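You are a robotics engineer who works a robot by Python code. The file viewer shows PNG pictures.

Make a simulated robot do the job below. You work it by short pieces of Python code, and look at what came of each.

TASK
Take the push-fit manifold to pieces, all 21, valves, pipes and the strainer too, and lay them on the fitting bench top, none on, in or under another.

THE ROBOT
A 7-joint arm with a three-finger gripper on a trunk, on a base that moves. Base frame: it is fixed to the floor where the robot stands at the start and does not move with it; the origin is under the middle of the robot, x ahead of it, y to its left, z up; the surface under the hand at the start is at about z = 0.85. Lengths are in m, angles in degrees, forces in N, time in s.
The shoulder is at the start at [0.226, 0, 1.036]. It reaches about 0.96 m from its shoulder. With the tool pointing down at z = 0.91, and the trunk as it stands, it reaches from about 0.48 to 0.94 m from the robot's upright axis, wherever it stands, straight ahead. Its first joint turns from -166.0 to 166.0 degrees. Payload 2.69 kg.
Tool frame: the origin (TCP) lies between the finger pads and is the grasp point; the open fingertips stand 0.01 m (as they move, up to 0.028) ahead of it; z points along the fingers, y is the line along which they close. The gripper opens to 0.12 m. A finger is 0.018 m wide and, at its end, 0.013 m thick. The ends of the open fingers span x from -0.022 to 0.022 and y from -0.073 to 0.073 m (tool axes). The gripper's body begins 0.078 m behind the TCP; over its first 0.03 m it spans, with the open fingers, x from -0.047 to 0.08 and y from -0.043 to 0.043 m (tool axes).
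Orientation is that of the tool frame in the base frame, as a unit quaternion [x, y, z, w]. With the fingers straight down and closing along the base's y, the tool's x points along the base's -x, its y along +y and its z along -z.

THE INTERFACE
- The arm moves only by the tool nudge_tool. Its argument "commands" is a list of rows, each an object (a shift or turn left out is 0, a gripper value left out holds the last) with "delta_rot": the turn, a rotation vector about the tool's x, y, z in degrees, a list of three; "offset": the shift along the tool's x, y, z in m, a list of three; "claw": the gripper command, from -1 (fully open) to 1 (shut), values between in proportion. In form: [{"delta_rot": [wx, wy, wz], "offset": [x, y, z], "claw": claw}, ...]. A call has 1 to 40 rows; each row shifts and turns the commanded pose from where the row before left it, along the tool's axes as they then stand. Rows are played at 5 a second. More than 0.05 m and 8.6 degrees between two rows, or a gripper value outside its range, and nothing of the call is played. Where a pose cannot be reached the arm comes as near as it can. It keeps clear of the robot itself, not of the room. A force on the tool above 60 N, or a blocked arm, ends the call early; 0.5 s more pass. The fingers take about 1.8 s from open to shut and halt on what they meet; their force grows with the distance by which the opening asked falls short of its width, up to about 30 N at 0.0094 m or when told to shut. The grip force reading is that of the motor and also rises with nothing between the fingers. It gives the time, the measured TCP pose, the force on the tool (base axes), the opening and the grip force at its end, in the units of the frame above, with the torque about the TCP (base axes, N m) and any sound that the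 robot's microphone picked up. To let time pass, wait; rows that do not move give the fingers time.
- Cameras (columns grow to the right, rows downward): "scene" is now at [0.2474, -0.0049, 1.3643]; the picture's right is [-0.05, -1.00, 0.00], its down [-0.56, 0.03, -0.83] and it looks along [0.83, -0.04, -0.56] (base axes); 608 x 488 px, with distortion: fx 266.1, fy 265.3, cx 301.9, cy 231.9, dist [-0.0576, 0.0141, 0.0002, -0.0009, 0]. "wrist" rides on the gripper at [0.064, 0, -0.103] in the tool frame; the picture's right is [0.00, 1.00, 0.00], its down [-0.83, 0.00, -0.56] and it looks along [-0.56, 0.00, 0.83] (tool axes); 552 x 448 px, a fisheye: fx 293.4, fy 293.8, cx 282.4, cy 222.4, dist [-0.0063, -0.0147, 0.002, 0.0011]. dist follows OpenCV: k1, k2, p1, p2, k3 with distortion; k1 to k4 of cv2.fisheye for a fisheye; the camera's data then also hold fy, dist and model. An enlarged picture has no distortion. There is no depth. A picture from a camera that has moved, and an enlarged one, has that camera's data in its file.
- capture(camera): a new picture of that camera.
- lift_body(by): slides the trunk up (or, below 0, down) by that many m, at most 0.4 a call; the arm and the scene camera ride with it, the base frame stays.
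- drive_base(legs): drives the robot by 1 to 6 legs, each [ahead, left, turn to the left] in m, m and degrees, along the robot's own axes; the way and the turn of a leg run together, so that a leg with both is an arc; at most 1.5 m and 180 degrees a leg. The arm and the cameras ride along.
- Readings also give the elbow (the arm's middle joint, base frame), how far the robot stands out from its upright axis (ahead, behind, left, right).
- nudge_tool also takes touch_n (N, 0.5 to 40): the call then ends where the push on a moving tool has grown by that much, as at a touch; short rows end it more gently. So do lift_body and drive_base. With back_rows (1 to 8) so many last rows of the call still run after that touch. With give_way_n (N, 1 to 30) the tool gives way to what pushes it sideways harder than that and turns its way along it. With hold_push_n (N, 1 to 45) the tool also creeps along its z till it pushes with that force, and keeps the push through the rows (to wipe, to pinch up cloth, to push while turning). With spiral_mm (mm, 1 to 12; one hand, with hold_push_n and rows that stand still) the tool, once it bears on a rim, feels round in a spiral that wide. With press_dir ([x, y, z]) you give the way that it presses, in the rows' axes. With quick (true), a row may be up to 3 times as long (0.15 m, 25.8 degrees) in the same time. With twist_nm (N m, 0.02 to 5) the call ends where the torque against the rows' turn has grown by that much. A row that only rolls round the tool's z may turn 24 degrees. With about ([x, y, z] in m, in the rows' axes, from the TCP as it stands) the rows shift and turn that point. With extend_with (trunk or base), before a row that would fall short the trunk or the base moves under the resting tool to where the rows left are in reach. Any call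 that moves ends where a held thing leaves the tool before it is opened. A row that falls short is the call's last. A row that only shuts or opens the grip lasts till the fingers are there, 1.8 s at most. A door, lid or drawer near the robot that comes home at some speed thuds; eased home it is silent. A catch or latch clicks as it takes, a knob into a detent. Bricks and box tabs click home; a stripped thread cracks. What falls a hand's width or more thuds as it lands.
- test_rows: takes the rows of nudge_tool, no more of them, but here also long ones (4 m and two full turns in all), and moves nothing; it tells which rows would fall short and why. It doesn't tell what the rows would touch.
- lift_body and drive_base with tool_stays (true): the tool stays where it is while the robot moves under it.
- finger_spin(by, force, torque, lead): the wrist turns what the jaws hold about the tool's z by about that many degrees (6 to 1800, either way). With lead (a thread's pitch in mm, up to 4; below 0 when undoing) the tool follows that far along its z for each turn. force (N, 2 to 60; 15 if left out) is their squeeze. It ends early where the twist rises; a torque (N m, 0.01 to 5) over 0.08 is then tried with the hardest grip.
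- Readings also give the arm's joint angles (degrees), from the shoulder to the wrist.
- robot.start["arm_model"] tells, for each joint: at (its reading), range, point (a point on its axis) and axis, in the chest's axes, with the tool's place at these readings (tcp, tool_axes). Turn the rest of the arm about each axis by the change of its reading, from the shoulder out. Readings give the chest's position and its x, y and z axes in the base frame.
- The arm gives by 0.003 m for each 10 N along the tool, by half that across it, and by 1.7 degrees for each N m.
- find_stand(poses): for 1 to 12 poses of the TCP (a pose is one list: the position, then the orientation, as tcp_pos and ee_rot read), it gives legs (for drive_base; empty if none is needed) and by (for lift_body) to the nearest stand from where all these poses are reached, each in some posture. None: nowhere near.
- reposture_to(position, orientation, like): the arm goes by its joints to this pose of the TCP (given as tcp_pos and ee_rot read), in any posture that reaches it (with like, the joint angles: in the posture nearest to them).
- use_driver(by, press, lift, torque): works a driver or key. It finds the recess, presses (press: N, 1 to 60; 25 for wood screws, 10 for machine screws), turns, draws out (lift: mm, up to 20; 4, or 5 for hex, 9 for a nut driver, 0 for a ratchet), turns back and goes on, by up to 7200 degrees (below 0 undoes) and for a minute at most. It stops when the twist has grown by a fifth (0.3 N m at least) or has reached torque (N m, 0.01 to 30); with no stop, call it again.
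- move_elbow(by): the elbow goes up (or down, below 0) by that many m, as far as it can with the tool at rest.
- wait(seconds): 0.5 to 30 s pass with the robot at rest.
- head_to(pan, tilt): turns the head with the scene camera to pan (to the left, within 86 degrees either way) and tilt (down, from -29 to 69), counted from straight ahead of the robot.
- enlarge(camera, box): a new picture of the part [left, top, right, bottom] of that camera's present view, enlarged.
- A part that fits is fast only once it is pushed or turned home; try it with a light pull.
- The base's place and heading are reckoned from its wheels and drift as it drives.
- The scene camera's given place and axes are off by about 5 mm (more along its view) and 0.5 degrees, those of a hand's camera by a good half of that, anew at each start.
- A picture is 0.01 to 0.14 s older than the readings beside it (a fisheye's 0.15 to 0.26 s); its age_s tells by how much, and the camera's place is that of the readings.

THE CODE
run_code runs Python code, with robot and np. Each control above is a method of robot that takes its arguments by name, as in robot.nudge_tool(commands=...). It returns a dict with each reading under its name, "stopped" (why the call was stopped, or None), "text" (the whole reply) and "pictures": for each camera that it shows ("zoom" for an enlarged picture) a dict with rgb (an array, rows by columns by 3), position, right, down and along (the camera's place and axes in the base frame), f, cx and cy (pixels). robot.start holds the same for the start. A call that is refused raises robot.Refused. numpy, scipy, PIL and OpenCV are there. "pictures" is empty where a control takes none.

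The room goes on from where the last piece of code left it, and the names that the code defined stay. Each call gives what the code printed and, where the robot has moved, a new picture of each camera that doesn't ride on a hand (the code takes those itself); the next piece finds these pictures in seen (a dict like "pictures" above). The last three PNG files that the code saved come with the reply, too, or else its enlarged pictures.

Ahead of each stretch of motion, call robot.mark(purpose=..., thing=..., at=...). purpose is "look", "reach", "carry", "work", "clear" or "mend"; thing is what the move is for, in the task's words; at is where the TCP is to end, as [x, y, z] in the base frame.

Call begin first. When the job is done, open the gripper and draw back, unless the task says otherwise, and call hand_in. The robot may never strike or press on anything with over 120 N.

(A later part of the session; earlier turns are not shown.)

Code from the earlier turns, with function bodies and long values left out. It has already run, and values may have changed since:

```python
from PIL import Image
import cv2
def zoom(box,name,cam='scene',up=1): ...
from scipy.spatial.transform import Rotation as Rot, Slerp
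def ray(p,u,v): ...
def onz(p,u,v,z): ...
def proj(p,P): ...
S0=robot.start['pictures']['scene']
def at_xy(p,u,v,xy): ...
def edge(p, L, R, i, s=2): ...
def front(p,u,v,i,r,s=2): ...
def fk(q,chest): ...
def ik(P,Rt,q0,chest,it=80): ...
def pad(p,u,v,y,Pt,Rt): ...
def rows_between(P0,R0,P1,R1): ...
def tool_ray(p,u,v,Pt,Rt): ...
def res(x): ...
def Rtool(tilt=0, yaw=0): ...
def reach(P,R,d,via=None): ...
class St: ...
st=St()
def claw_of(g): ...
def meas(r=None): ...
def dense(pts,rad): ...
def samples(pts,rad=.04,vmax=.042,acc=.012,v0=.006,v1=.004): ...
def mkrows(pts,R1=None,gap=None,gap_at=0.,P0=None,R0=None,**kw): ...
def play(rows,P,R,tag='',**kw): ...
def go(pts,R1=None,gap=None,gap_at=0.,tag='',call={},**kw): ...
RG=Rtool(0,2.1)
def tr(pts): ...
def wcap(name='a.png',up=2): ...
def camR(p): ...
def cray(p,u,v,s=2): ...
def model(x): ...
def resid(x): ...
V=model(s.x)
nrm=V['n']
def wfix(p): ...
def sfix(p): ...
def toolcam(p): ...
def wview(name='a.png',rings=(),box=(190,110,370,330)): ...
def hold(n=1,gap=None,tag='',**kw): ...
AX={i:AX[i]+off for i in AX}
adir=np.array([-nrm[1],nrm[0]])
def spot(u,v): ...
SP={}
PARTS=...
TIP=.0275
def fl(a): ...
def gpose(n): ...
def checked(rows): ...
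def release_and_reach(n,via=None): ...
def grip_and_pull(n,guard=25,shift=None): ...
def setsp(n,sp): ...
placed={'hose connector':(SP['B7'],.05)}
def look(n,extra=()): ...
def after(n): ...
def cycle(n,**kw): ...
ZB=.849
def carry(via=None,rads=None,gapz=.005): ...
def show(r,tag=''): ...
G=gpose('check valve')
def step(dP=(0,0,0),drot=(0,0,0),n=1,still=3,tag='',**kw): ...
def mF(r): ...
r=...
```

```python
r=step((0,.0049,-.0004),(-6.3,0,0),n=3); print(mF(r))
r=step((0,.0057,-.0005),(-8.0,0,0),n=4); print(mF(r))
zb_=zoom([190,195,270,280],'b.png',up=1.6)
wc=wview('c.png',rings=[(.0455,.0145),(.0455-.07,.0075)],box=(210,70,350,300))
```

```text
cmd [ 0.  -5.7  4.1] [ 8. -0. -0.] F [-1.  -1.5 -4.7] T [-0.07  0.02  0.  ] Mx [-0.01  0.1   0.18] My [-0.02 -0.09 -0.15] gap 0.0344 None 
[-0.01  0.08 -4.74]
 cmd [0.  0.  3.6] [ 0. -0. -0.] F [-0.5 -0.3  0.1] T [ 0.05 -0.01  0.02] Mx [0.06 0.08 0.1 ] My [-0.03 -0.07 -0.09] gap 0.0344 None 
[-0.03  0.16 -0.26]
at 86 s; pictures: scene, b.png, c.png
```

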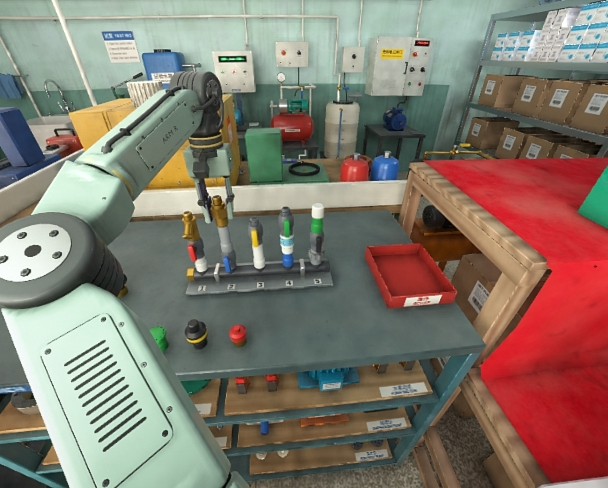

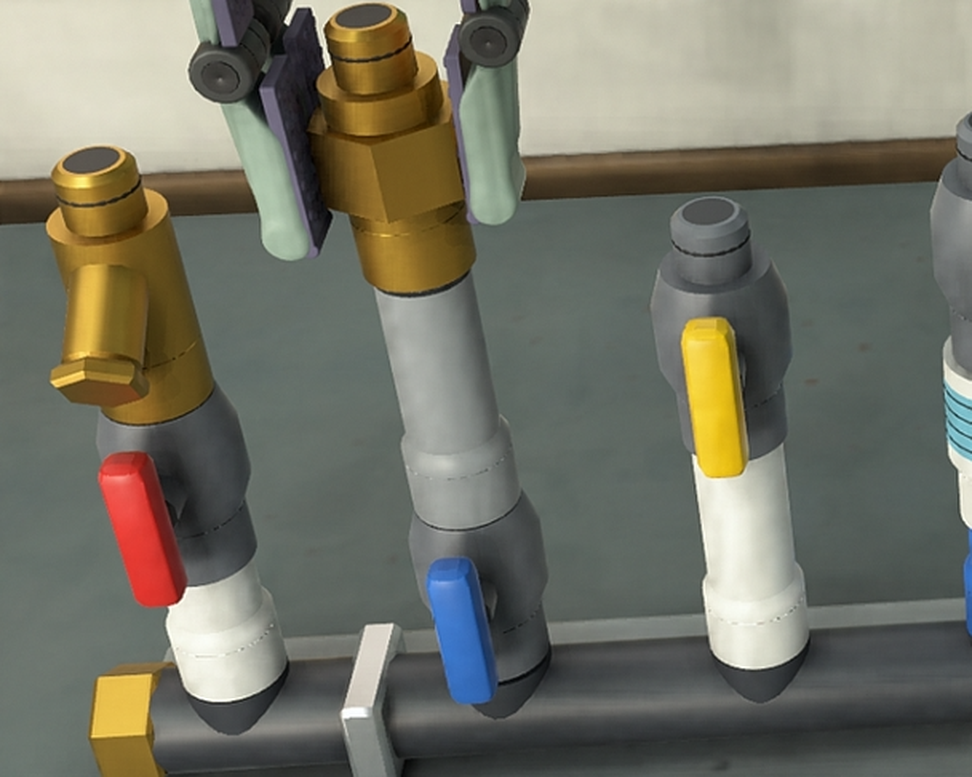

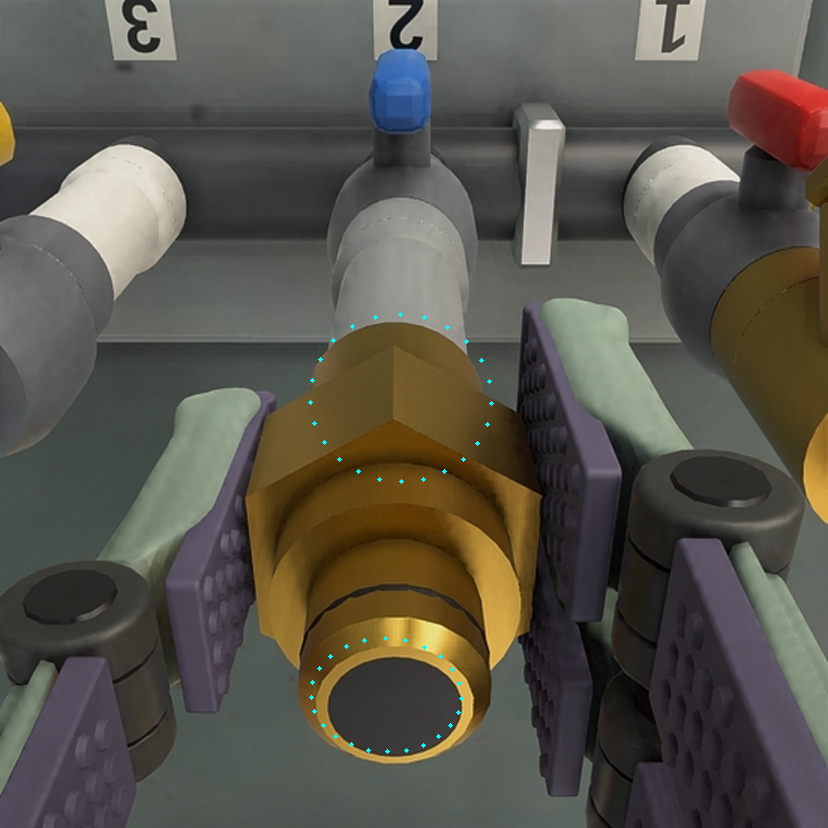

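```python
r=step((0,.0020,.0040),(-3.0,0,0),n=3); print(mF(r))
zb_=zoom([190,195,270,280],'b.png',up=1.3)
```

```text
cmd [0.  2.  7.6] [-3. -0. -0.] F [  1.    1.  -10.2] T [ 0.2   0.   -0.01] Mx [0.16 0.09 0.03] My [0.04 0.11 0.17] gap 0.0344 None 
[-0.16  1.24 -8.78]
at 87 s; pictures: scene, b.png
```

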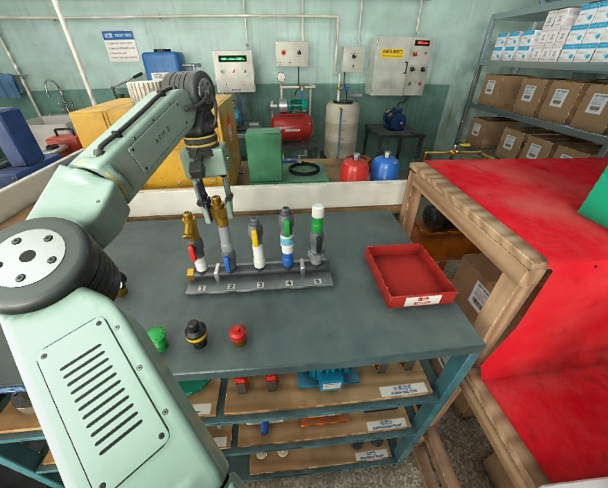

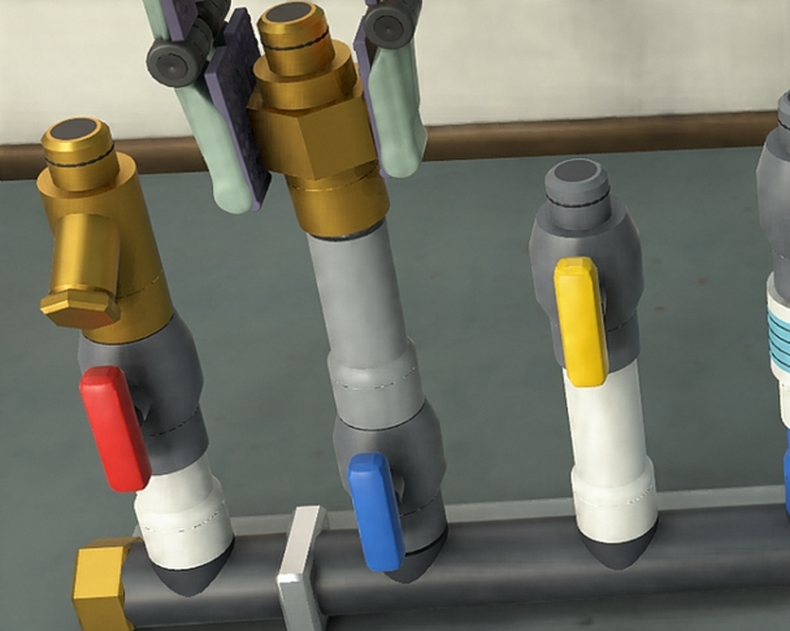

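```python
for dy,dz,dr in ((-.0075,.002,10.5),(.0075,.0025,-10.5),(-.0075,.0025,10.5)):
    r=step((0,dy,dz),(dr,0,0),n=4,still=2); print(mF(r))
    if r.get('heard') or r['stopped'] or mF(r)[2]<-12.5: break
zb_=zoom([190,195,270,280],'b.png',up=1.3)
```

```text
cmd [ 0.  -5.5  9.6] [ 7.5 -0.  -0. ] F [ 0.4 -1.4 -4.5] T [-0.07 -0.01  0.03] Mx [-0.01  0.09  0.17] My [0.01 0.04 0.06] gap 0.0344 None 
[ 0.18 -0.53 -5.74]
 cmd [ 0.   2.  12.1] [-3. -0. -0.] F [-0.4 -0.5 -0.4] T [ 0.02  0.01 -0.02] Mx [0.04 0.08 0.1 ] My [-0.01 -0.04 -0.06] gap 0.0344 None pop
[-0.59  0.64 -0.65]
at 90 s; pictures: scene, b.png
```

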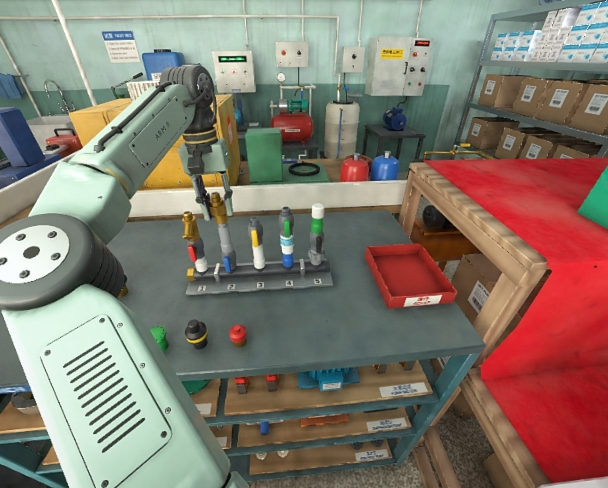

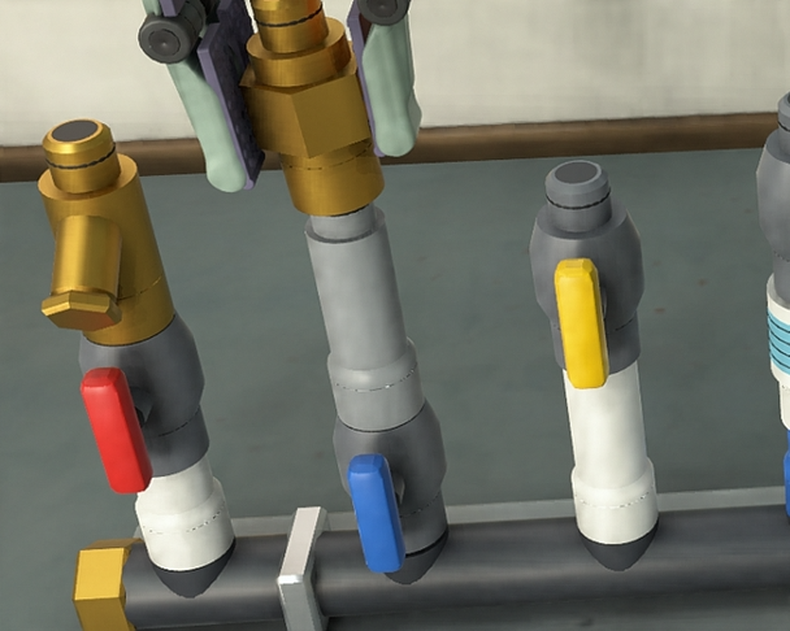

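```python
robot.mark(purpose='work',thing='check valve',at=fl(G+[0,0,.028]))
r=step((0,-.0032,.016),(4.5,0,0),n=4,still=0)
after('check valve')
```

```text
cmd [ 0.  -1.2 28.1] [ 1.5 -0.  -0. ] F [-0.3 -0.1 -2.3] T [-0.01  0.    0.01] Mx [-0.01  0.    0.01] My [-0.01 -0.03 -0.05] gap 0.0344 None
at 91 s; pictures: scene, a.png
```

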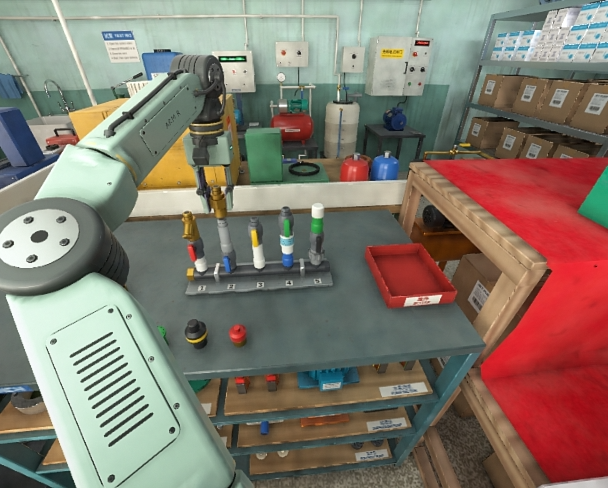

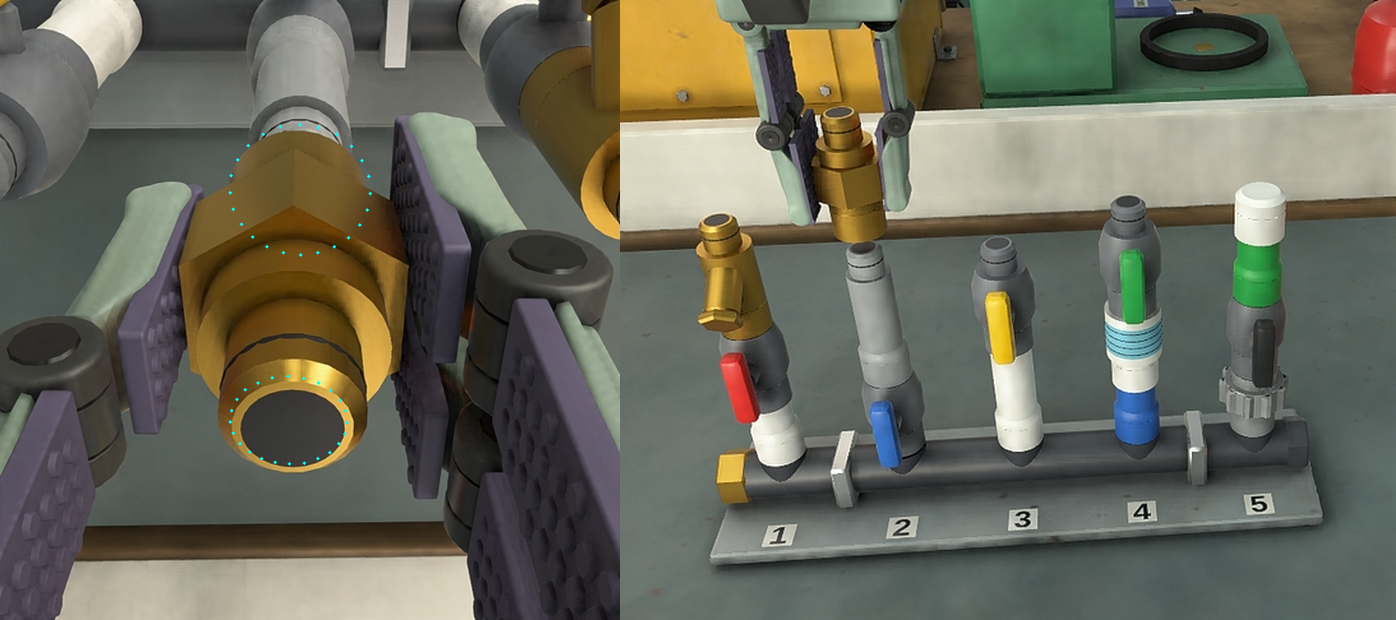

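```python
def carry(via=None,rads=None,gapz=.005):
    H=st.held; s_=SP[H['sp']]; zb=H['zb']; i=H['i']
    zt=ZB+zb
    if via is None:
        via=[[*(AX[i]-nrm*.09),max(st.P[2],.955+zb)],[*s_,.955+zb]]; rads=[.05,.05]
    rows,P,R=mkrows(via+[[*s_,zt+gapz]],RG,rad=rads); checked(rows)
    robot.mark(purpose='carry',thing=H['name'],at=fl([*s_,zt]))
    r=play(rows,P,R,'carry')
    if r['stopped'] or abs(r['finger_gap']-H['w'])>.003: raise RuntimeError('carry off')
    r=play([dict(offset=[0,0,.002])]*9,st.P-[0,0,.018],st.R,'down',touch_n=2.5)
    st.P[:2]=s_
    print('touch z vs expected (mm)',round((r['tcp_pos'][2]-zt)*1000,1))
    if not r['stopped'] or abs(r['tcp_pos'][2]-zt)>.006: raise RuntimeError('touch off')
    st.P[2]-=.0004
    placed[H['name']]=(s_,H['h']); return r
def stackview(i,zlo=.88,zhi=None):
    zhi=zhi or st.P[2]+.02
    uv=proj(sfix(S0),[[*AX[i],zlo],[*AX[i],zhi]]); c=uv.mean(0); hh=max(36,abs(uv[0,1]-uv[1,1])/2+6)
    p=robot.enlarge(camera='scene',box=[int(c[0]-hh*1.24),int(c[1]-hh),int(c[0]+hh*1.24),int(c[1]+hh)])['pictures']['zoom']['rgb']
    w=p.shape[1]; return Image.fromarray(p[:,w//2-130:w//2+130]).resize((416,780),Image.LANCZOS)
def wsmall(n):
    look(n); return Image.open('a.png').crop((170,0,640,640)).resize((573,780))
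def grip(n):
    i,b,h,t,w,sp=PARTS[n]
    r=play([dict(claw=claw_of(w-.013)),dict(offset=[0,0,0])],st.P,st.R,'grip')
    F=np.array(r['contact_force'])
    if r['stopped'] or abs(r['finger_gap']-w)>.005 or np.linalg.norm(F[:2])>9 or r['grip_force']<18: raise RuntimeError('grip looks off')
    st.held=dict(name=n,h=h,w=r['finger_gap'],zb=t+TIP,sp=sp,i=i,G=st.P.copy())
def side(ims,name='a.png'):
    im=Image.new('RGB',(sum(a.width for a in ims),780)); x=0
    for a in ims: im.paste(a,(x,0)); x+=a.width
    im.save(name)
def start_pull(n):
    i=PARTS[n][0]; a=stackview(i); zh=st.P[2]+.02
    robot.mark(purpose='work',thing=n,at=fl(st.P+[0,0,.027]))
    P0=st.P.copy(); r=play([dict(offset=[0,0,-d]) for d in [.002,.002,.002,.002]],st.P+[0,0,.008],st.R,'pull1',touch_n=28)
    if r['stopped']: st.P[:2]=P0[:2]
    side([a,stackview(i,zhi=zh),wsmall(n)])
def end_pull():
    H=st.held; d=H['G'][2]+.027-st.P[2]; P0=st.P.copy()
    r=play([dict(offset=[0,0,-d*f]) for f in [.14,.18,.21,.23,.24]],st.P+[0,0,d],st.R,'pull2',touch_n=20)
    if r['stopped']: st.P[:2]=P0[:2]; raise RuntimeError('pull stopped')
    return r
carry(); release_and_reach('strainer'); grip('strainer'); start_pull('strainer')
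```

```text
carry t 94.1 d [-0.3  2.1 -0.4] F [0.3, -0.1, -1.3] gap 0.0344 grip 27.3  
down t 95.5 d [ 0.8  1.9 14.7] F [0.0, -0.3, 0.3] gap 0.0344 grip 27.7 stopped in row 4: the force on the tool changed by as much as was aske 
touch z vs expected (mm) 1.7
open t 96.2 d [0.8 1.9 0.4] F [-0.8, 0.0, 1.0] gap 0.0548 grip 0.1  
reach strainer t 99.5 d [-1.2  0.5 -1.1] F [0.2, 0.5, 0.2] gap 0.0507 grip 0.0  
grip t 100.6 d [-1.2  0.4 -1.1] F [0.6, -0.4, -0.8] gap 0.0279 grip 30.5  
pull1 t 102.0 d [1.1 0.6 0. ] F [0.7, 0.4, -1.0] gap 0.0279 grip 29.8  pop
at 102 s; pictures: scene, a.png
```

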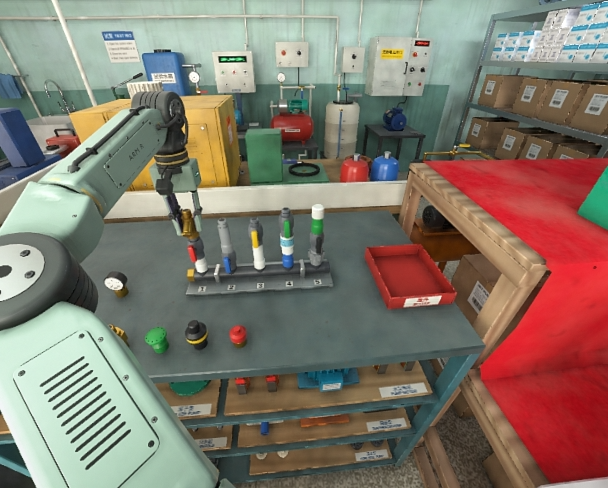

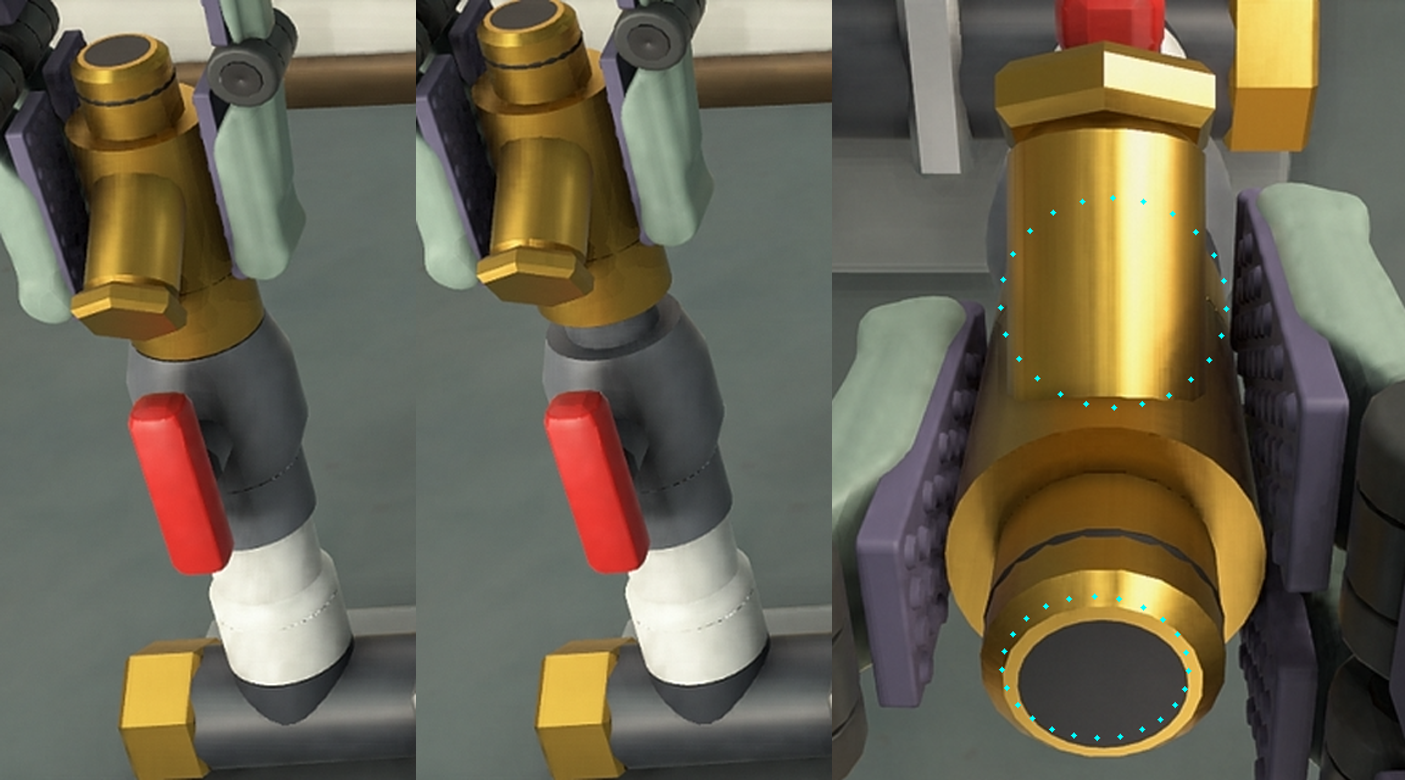

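```python
def carry(via=None,rads=None,gapz=.005):
    H=st.held; s_=SP[H['sp']]; zb=H['zb']; i=H['i']
    zt=ZB+zb; pre=[];pr=[]; zup=st.P[2]; kw={}
    if st.P[2]<H['G'][2]+.024:
        zup=max(H['G'][2]+.038,.945+zb); pre=[[*H['G'][:2],zup]]; pr=[zup-H['G'][2]-.022]; kw=dict(acc=.009,v0=.003)
    if via is None:
        via=[[*(AX[i]-nrm*.09),max(zup,.958+zb)],[*s_,.958+zb]]; rads=[.05,.05]
    rows,P,R=mkrows(pre+via+[[*s_,zt+gapz]],RG,rad=pr+rads,**kw); checked(rows)
    robot.mark(purpose='carry',thing=H['name'],at=fl([*s_,zt]))
    r=play(rows,P,R,'carry')
    if r['stopped'] or abs(r['finger_gap']-H['w'])>.003: raise RuntimeError('carry off')
    r=play([dict(offset=[0,0,.002])]*9,st.P-[0,0,.018],st.R,'down',touch_n=2.5)
    st.P[:2]=s_
    print('touch z vs expected (mm)',round((r['tcp_pos'][2]-zt)*1000,1))
    if not r['stopped'] or abs(r['tcp_pos'][2]-zt)>.006: raise RuntimeError('touch off')
    st.P[2]-=.0004
    placed[H['name']]=(s_,H['h']); return r
def nxt(n,via=None):
    release_and_reach(n,via); grip(n); start_pull(n)
carry([[*(AX[1]-nrm*.07+adir*.08),1.07],[*SP['A8'],1.005]],[.05,.05]); nxt('grey pipe')
```

```text
carry t 105.5 d [ 0.2 -1.7 -1.1] F [0.3, -0.8, -1.0] gap 0.0279 grip 30.4  
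down t 107.0 d [ 0.3 -0.1 12.1] F [-0.5, -0.4, 0.9] gap 0.0279 grip 30.0 stopped in row 5: the force on the tool changed by as much as was aske 
touch z vs expected (mm) -0.9
open t 107.6 d [ 0.4 -0.2  1.1] F [0.0, 0.4, 0.0] gap 0.047 grip 0.1  
reach grey pipe t 111.5 d [-0.7 -0.2  0.4] F [0.5, -0.2, -0.3] gap 0.047 grip 0.0  
grip t 112.7 d [-0.7 -0.2  0.4] F [0.0, 0.2, -0.5] gap 0.0238 grip 30.0  
pull1 t 113.9 d [-0.2  0.6  0.6] F [0.8, -0.7, -0.4] gap 0.0238 grip 30.3  pop
at 114 s; pictures: scene, a.png
```

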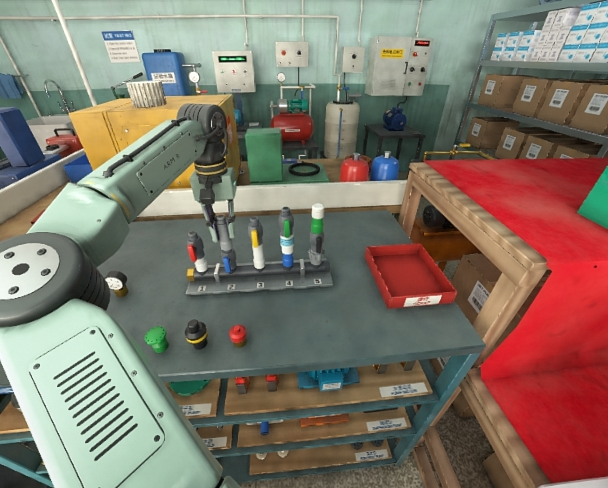

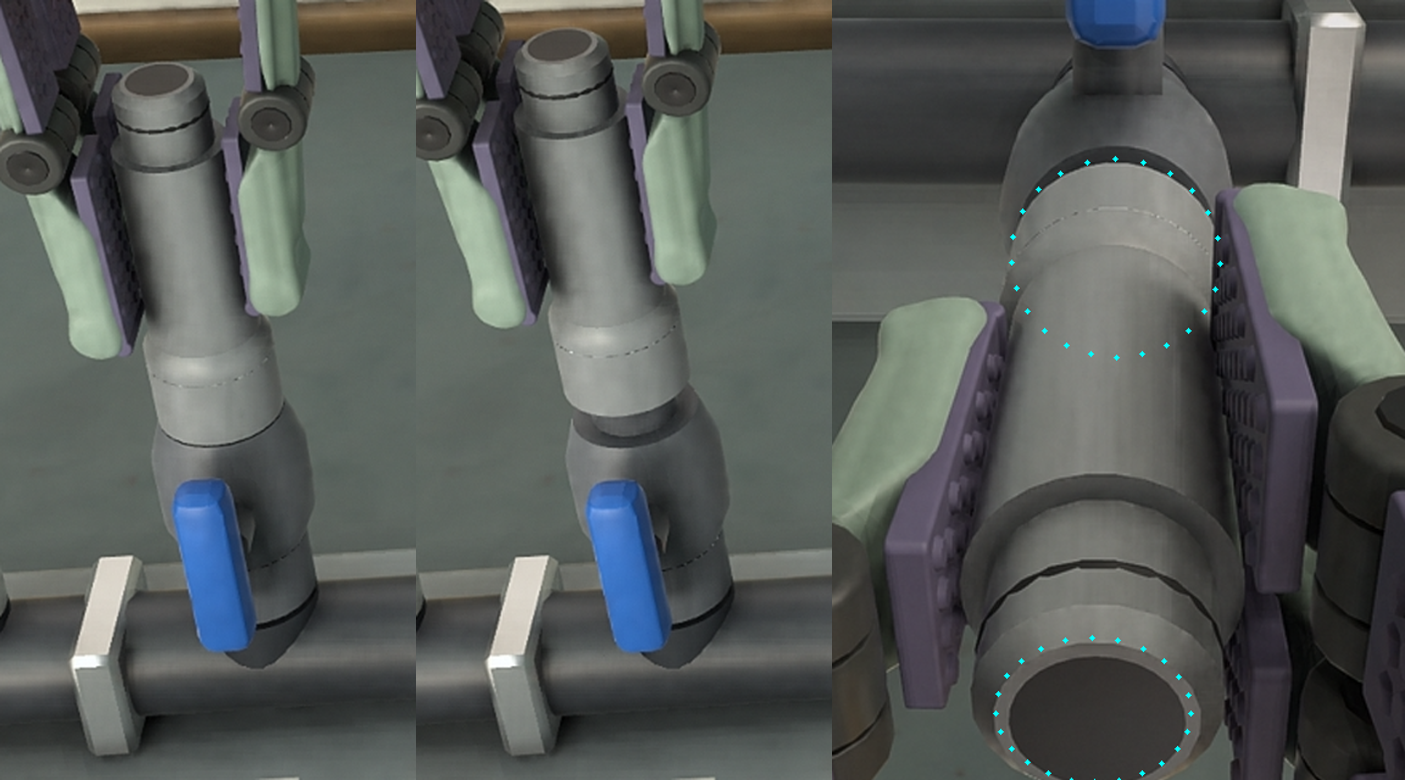

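```python
carry(); nxt('yellow valve')
```

```text
carry t 117.7 d [-1.3 -1.  -0.2] F [-0.4, 0.4, 0.7] gap 0.0238 grip 30.0  
down t 119.3 d [-0.9 -0.2 12.4] F [-1.0, -0.3, 1.0] gap 0.0238 grip 29.8 stopped in row 6: the force on the tool changed by as much as was aske 
touch z vs expected (mm) -0.6
open t 120.2 d [-0.9 -0.2  0.4] F [0.5, 0.9, 0.1] gap 0.0437 grip 0.0  
reach yellow valve t 124.1 d [ 0.2 -0.7  2.4] F [1.1, 0.0, -0.3] gap 0.0575 grip 0.1  
grip t 125.3 d [-1.1 -1.8  0.4] F [-0.9, 3.1, 0.8] gap 0.0351 grip 29.9  
pull1 t 126.8 d [ 0.4 -0.3  1.2] F [-1.1, 0.3, -0.5] gap 0.0351 grip 29.7  pop
at 127 s; pictures: scene, a.png
```

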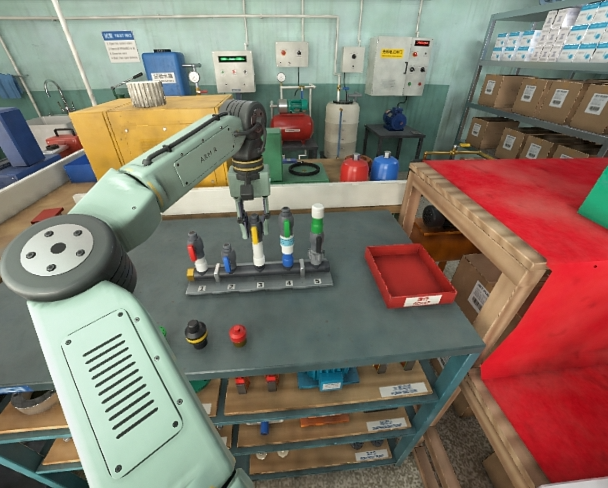

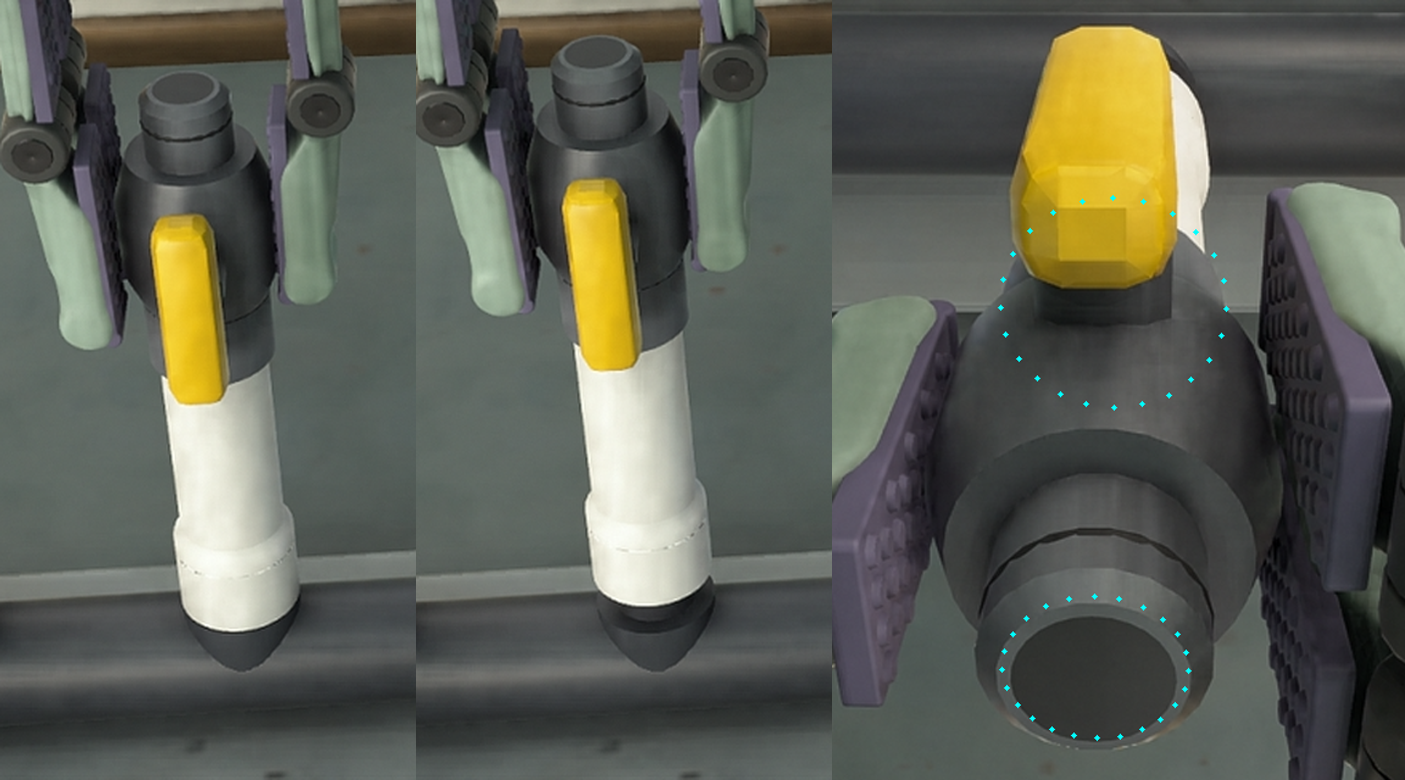

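```python
wc=wview('c.png',rings=[(.0475+.0745,.0145),(.0475+.0745+.008,.0145),(.0475-.07,.0075)],box=(220,50,340,200))
def labels(dbg=None):
    # manifold offset from the number labels in the wrist picture (tool pose as commanded)
    p=robot.capture(camera='wrist')['pictures']['wrist']; img=p['rgb']
    cam=dict(p); cam['position']=st.P+st.R@V['pw']; cam['right'],cam['down'],cam['along']=(st.R@V['Rw']).T
    us=np.arange(-.075,.0,.0005); vs=np.arange(-.21,.21,.0005); U,Vv=np.meshgrid(us,vs,indexing='ij')
    P=np.c_[AX[3][0]+nrm[0]*U.ravel()+adir[0]*Vv.ravel(),AX[3][1]+nrm[1]*U.ravel()+adir[1]*Vv.ravel(),np.full(U.size,V['zl']-.002)]
    uv=proj(cam,P).astype(np.float32); im=cv2.remap(np.ascontiguousarray(img),uv[:,0].reshape(U.shape),uv[:,1].reshape(U.shape),cv2.INTER_CUBIC)
    im=cv2.resize(im,None,fx=1.6,fy=1.6)
    for i in range(1,6):
        cx=((3-i)*V['pitch']+.21)/.0005*1.6+.3; cy=(.075-V['lab'])/.0005*1.6+.3
        cv2.rectangle(im,(int(round(cx-32)),int(round(cy-32))),(int(round(cx+32)),int(round(cy+32))),(255,0,0),1)
    Image.fromarray(im).save('b.png')
labels()
```

```text
at 127 s; pictures: c.png, b.png
```

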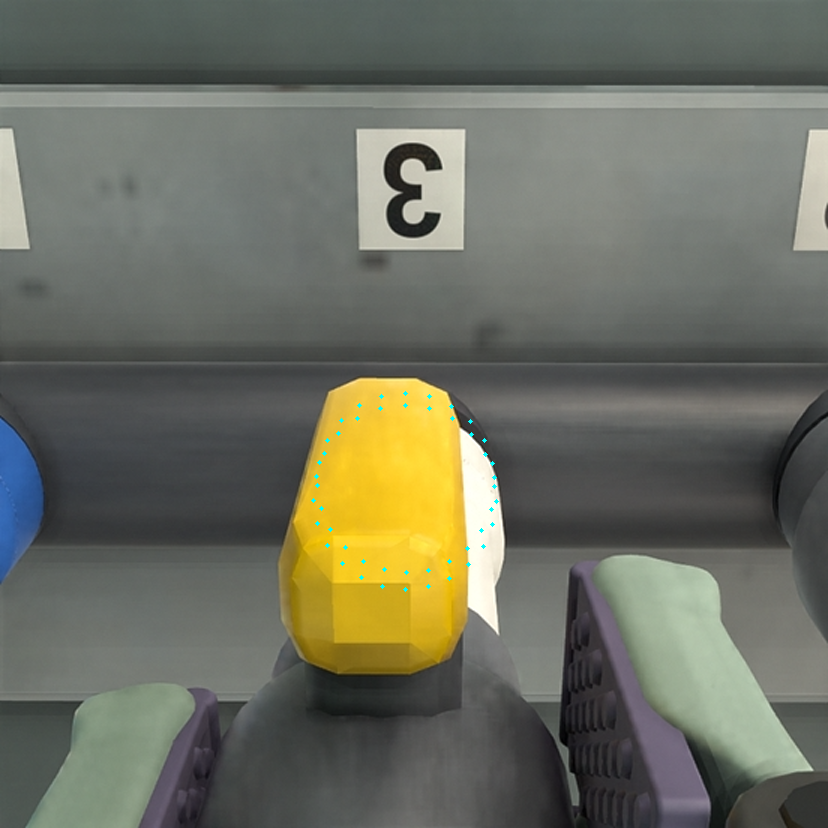

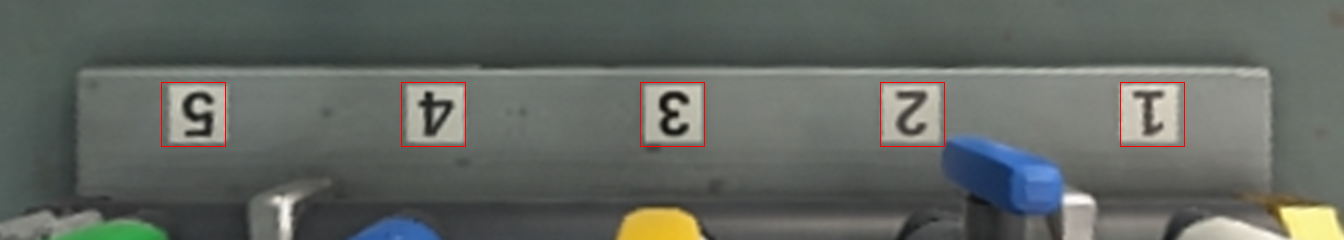

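```python
H=st.held; G=H['G']=H['G']+[0,.0006,0]
robot.mark(purpose='mend',thing='yellow valve with the white pipe',at=fl(G))
rows,P,R=mkrows([G-[0,0,.0035]],vmax=.003,v0=.003,v1=.001)
r=play(rows,P,R,'seat',touch_n=24); print(r.get('heard'))
def wiggle(seq=((6,.0036,3),(-6,.0064,4),(0,.0086,2)),guard=17):
    H=st.held; G=H['G']; d=H['zb']-.005; piv=G-[0,0,d]
    rows=[];P,R=st.P.copy(),st.R.copy(); a0=0; z0=st.P[2]-G[2]
    for a1,z1,n in seq:
        for k in range(1,n+1):
            a=a0+(a1-a0)*k/n; z=z0+(z1-z0)*k/n
            Q=Rot.from_rotvec(np.r_[nrm,0]*np.radians(a)).as_matrix(); Pn=piv+Q@np.array([0,0,d])+[0,0,z]; Rn=Q@RG
            rows.append(rows_between(P,R,Pn,Rn)); P,R=Pn,Rn
        a0,z0=a1,z1
    robot.mark(purpose='work',thing=H['name'],at=fl(P))
    r=play(rows,P,R,'rock',touch_n=guard)
    if r['stopped']: st.P,st.R=meas(r); print('STOPPED',r['text'])
    return r
a=stackview(3,zhi=1.035)
if r.get('heard') and not r['stopped']:
    rows=[rows_between(st.P,st.R,G+[0,0,.0012],st.R)]; play(rows,G+[0,0,.0012],st.R,'ease')
    r=wiggle()
side([a,stackview(3,zhi=1.035),wsmall('yellow valve')])
```

```text
seat t 127.8 d [-1.2  0.3  3.9] F [-1.3, -1.9, 8.3] gap 0.0351 grip 30.1  snap
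snap
ease t 128.3 d [-1.2  0.4 -0.8] F [-0.2, -2.8, -1.7] gap 0.0351 grip 30.5  
rock t 130.7 d [-0.1 -0.1 -5. ] F [-2.2, -4.9, -11.1] gap 0.0351 grip 30.4
at 131 s; pictures: scene, a.png
```

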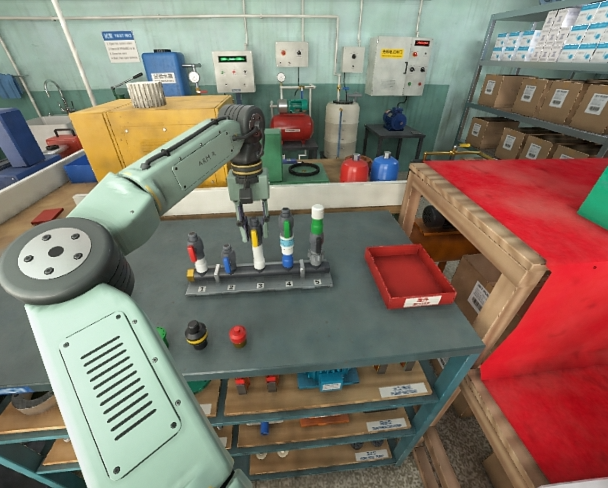

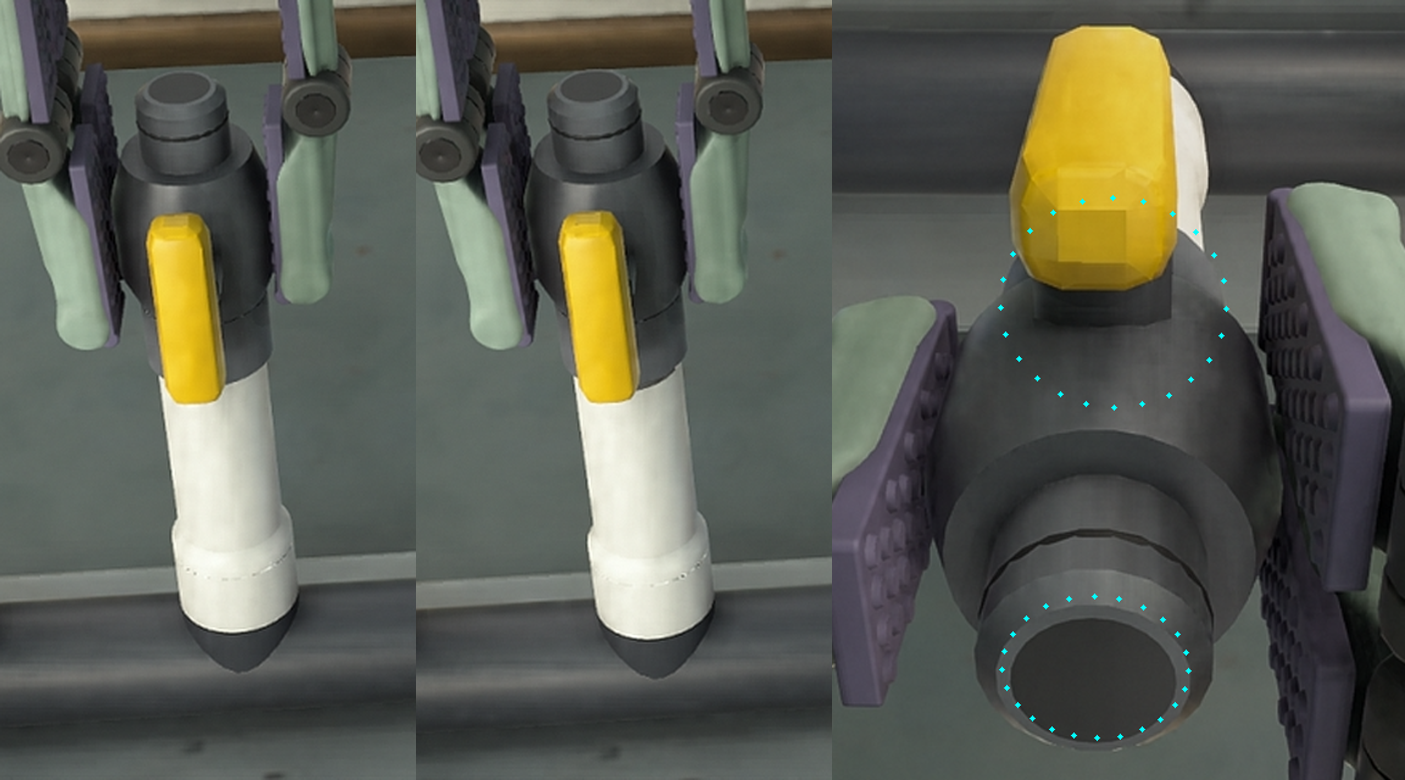

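```python
print(st.r['text'])
r=robot.wait(seconds=.5); print(r['text'])
za=zoom([232,215,282,278],'b.png',up=1.8)
```

```text
time_s: 130.7
tcp_pos: [0.7897, 0.0814, 1.0187]
ee_rot: [-0.017, 1.0, -0.004, -0.002]
contact_force: [-2.2, -4.9, -11.1]
torque: [-0.18, 0.05, -0.01]
finger_gap: 0.0351
grip_force: 30.4
joint angles: [-49.3, 111.6, 82.8, 75.9, -110.3, -101.6, -32.1]
elbow: [0.4701, 0.2315, 1.169]
joints allow a turn about the tool's z of: [200.0, -140.0]
trunk travel left (down, up): [-0.609, 0.004]
robot x, y, heading: [0.0, -0.0012, 0.0]
stands out: [0.84, 0.306, 0.306, 0.306]
chest position: [0.1268, -0.0006, 1.0344]
chest axes: [[1.0, -0.0001, -0.0009], [0.0001, 1.0, 0.0002], [0.0009, -0.0002, 1.0]]
head pan, tilt: [-3.1, 34.1]
time_s: 131.2
tcp_pos: [0.7897, 0.0812, 1.0188]
ee_rot: [-0.018, 1.0, -0.003, -0.002]
contact_force: [-2.3, -4.8, -11.8]
mean force: [-1.94, -4.43, -10.69]
torque: [-0.15, 0.09, 0.02]
finger_gap: 0.0351
grip_force: 30.0
joint angles: [-49.3, 111.7, 82.9, 76.1, -110.1, -101.5, -32.2]
elbow: [0.4706, 0.2286, 1.1687]
trunk travel left (down, up): [-0.609, 0.004]
robot x, y, heading: [0.0, -0.0012, 0.0]
stands out: [0.84, 0.306, 0.306, 0.306]
chest position: [0.1268, -0.0006, 1.0344]
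chest axes: [[1.0, 0.0, -0.0008], [0.0, 1.0, 0.0002], [0.0008, -0.0002, 1.0]]
head pan, tilt: [-3.1, 34.1]
at 131 s; pictures: scene, b.png
```

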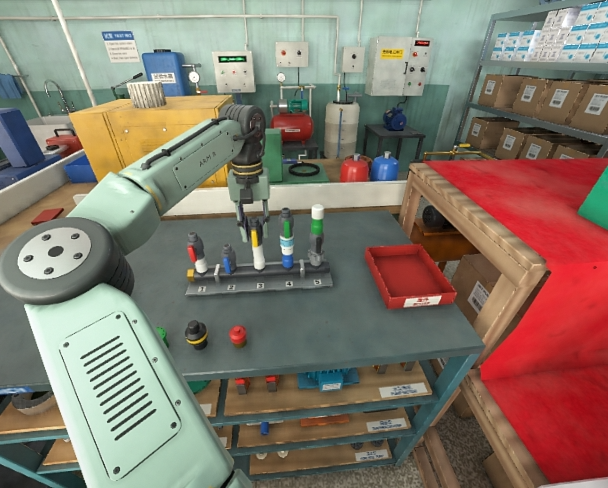

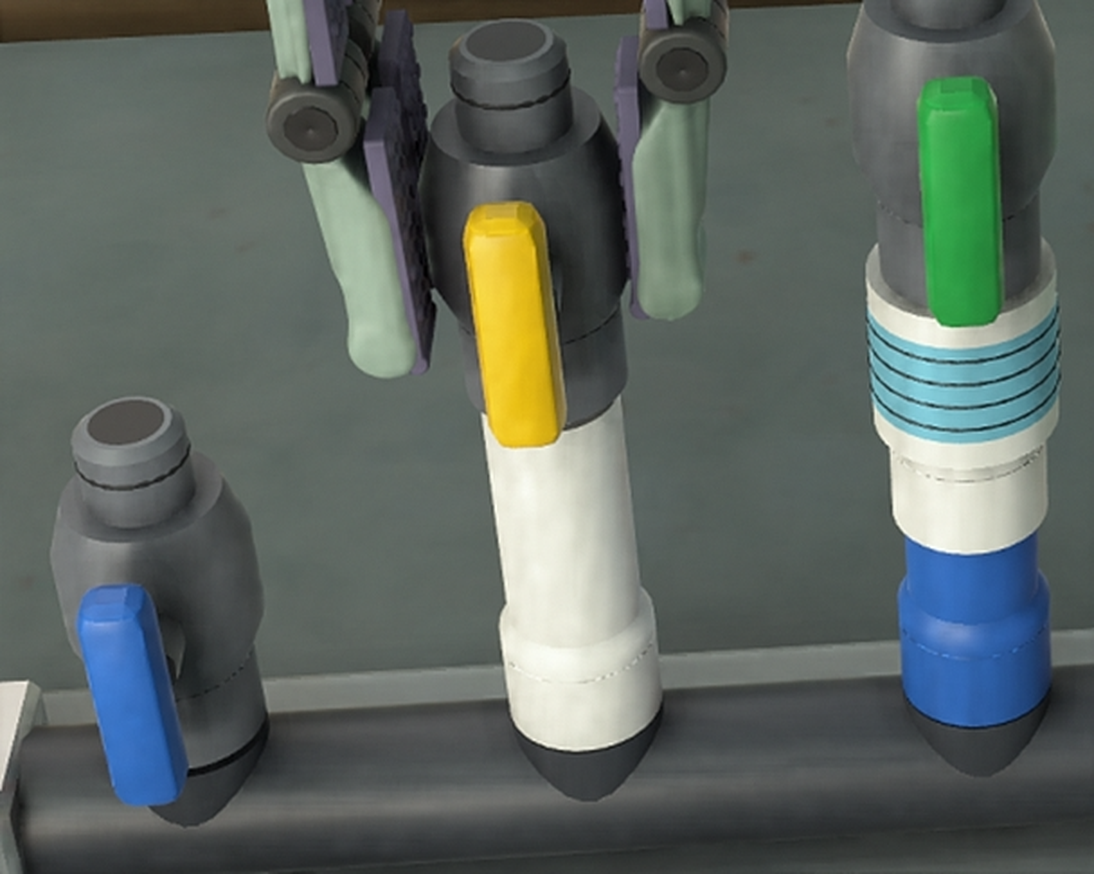

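```python
st.held['G']=st.held['G']+[-.0003,-.0008,0]
r=wiggle(seq=((6,.0097,3),(-4,.0125,4),(0,.0145,2)))
side([stackview(3,zhi=1.035),wsmall('yellow valve')])
```

```text
rock t 133.5 d [-0.  -0.9 -1.1] F [-1.2, -0.1, -1.0] gap 0.0351 grip 29.8  pop
at 134 s; pictures: scene, a.png
```

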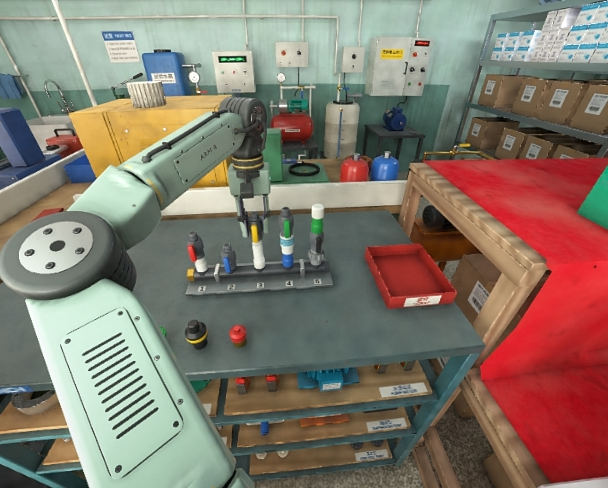

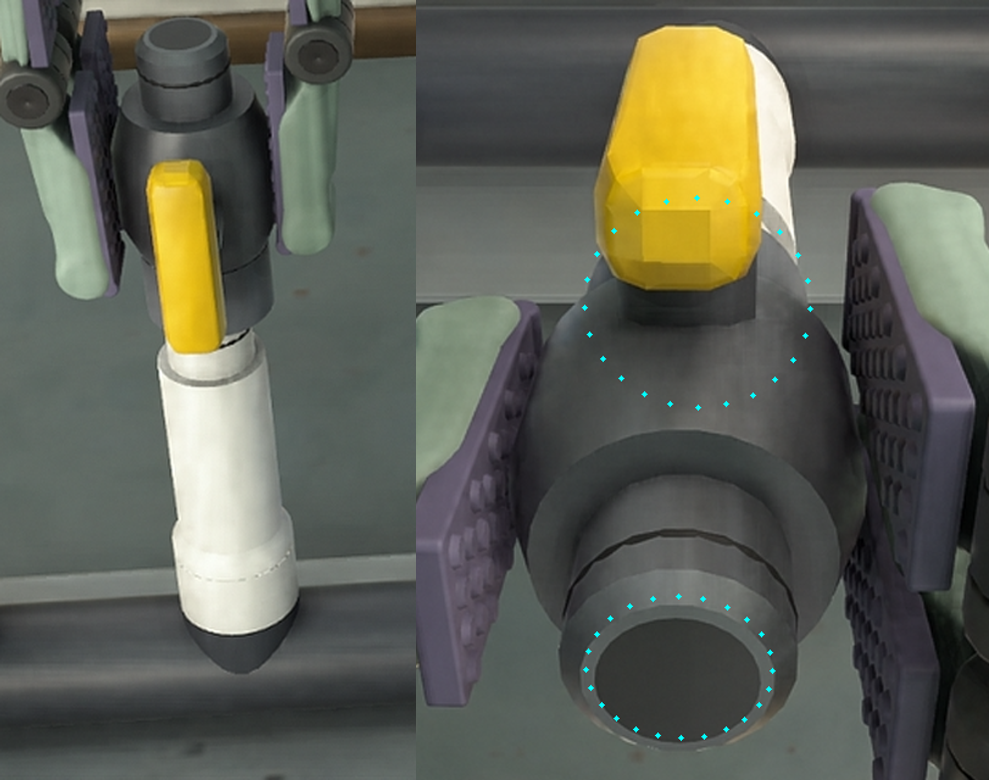

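```python
for k in ('A5','A3','A0','A6'): SP[k]=SP[k]+nrm*.007
ROCK=((6,.0034,3),(-6,.0060,4),(4,.0090,4),(0,.0130,2))
def rock_off(n):
    i=PARTS[n][0]; a=stackview(i); zh=st.P[2]+.025
    r=wiggle(ROCK); side([a,stackview(i,zhi=zh),wsmall(n)])
carry(); release_and_reach('green valve'); look('green valve'); labels()
```

```text
carry t 136.9 d [-1.3 -0.4  1.5] F [0.6, 0.2, -1.1] gap 0.0351 grip 30.4  
down t 138.3 d [-0.6 -0.6 14.5] F [-0.3, 0.5, 0.4] gap 0.0351 grip 29.7 stopped in row 5: the force on the tool changed by as much as was aske 
touch z vs expected (mm) 1.5
open t 138.9 d [-0.6 -0.6  0.4] F [0.4, 0.0, -0.3] gap 0.0546 grip 0.1  
reach green valve t 142.4 d [-2.8 -1.7  0.8] F [0.7, 0.1, 0.4] gap 0.0577 grip 0.0
at 142 s; pictures: scene, a.png, b.png
```

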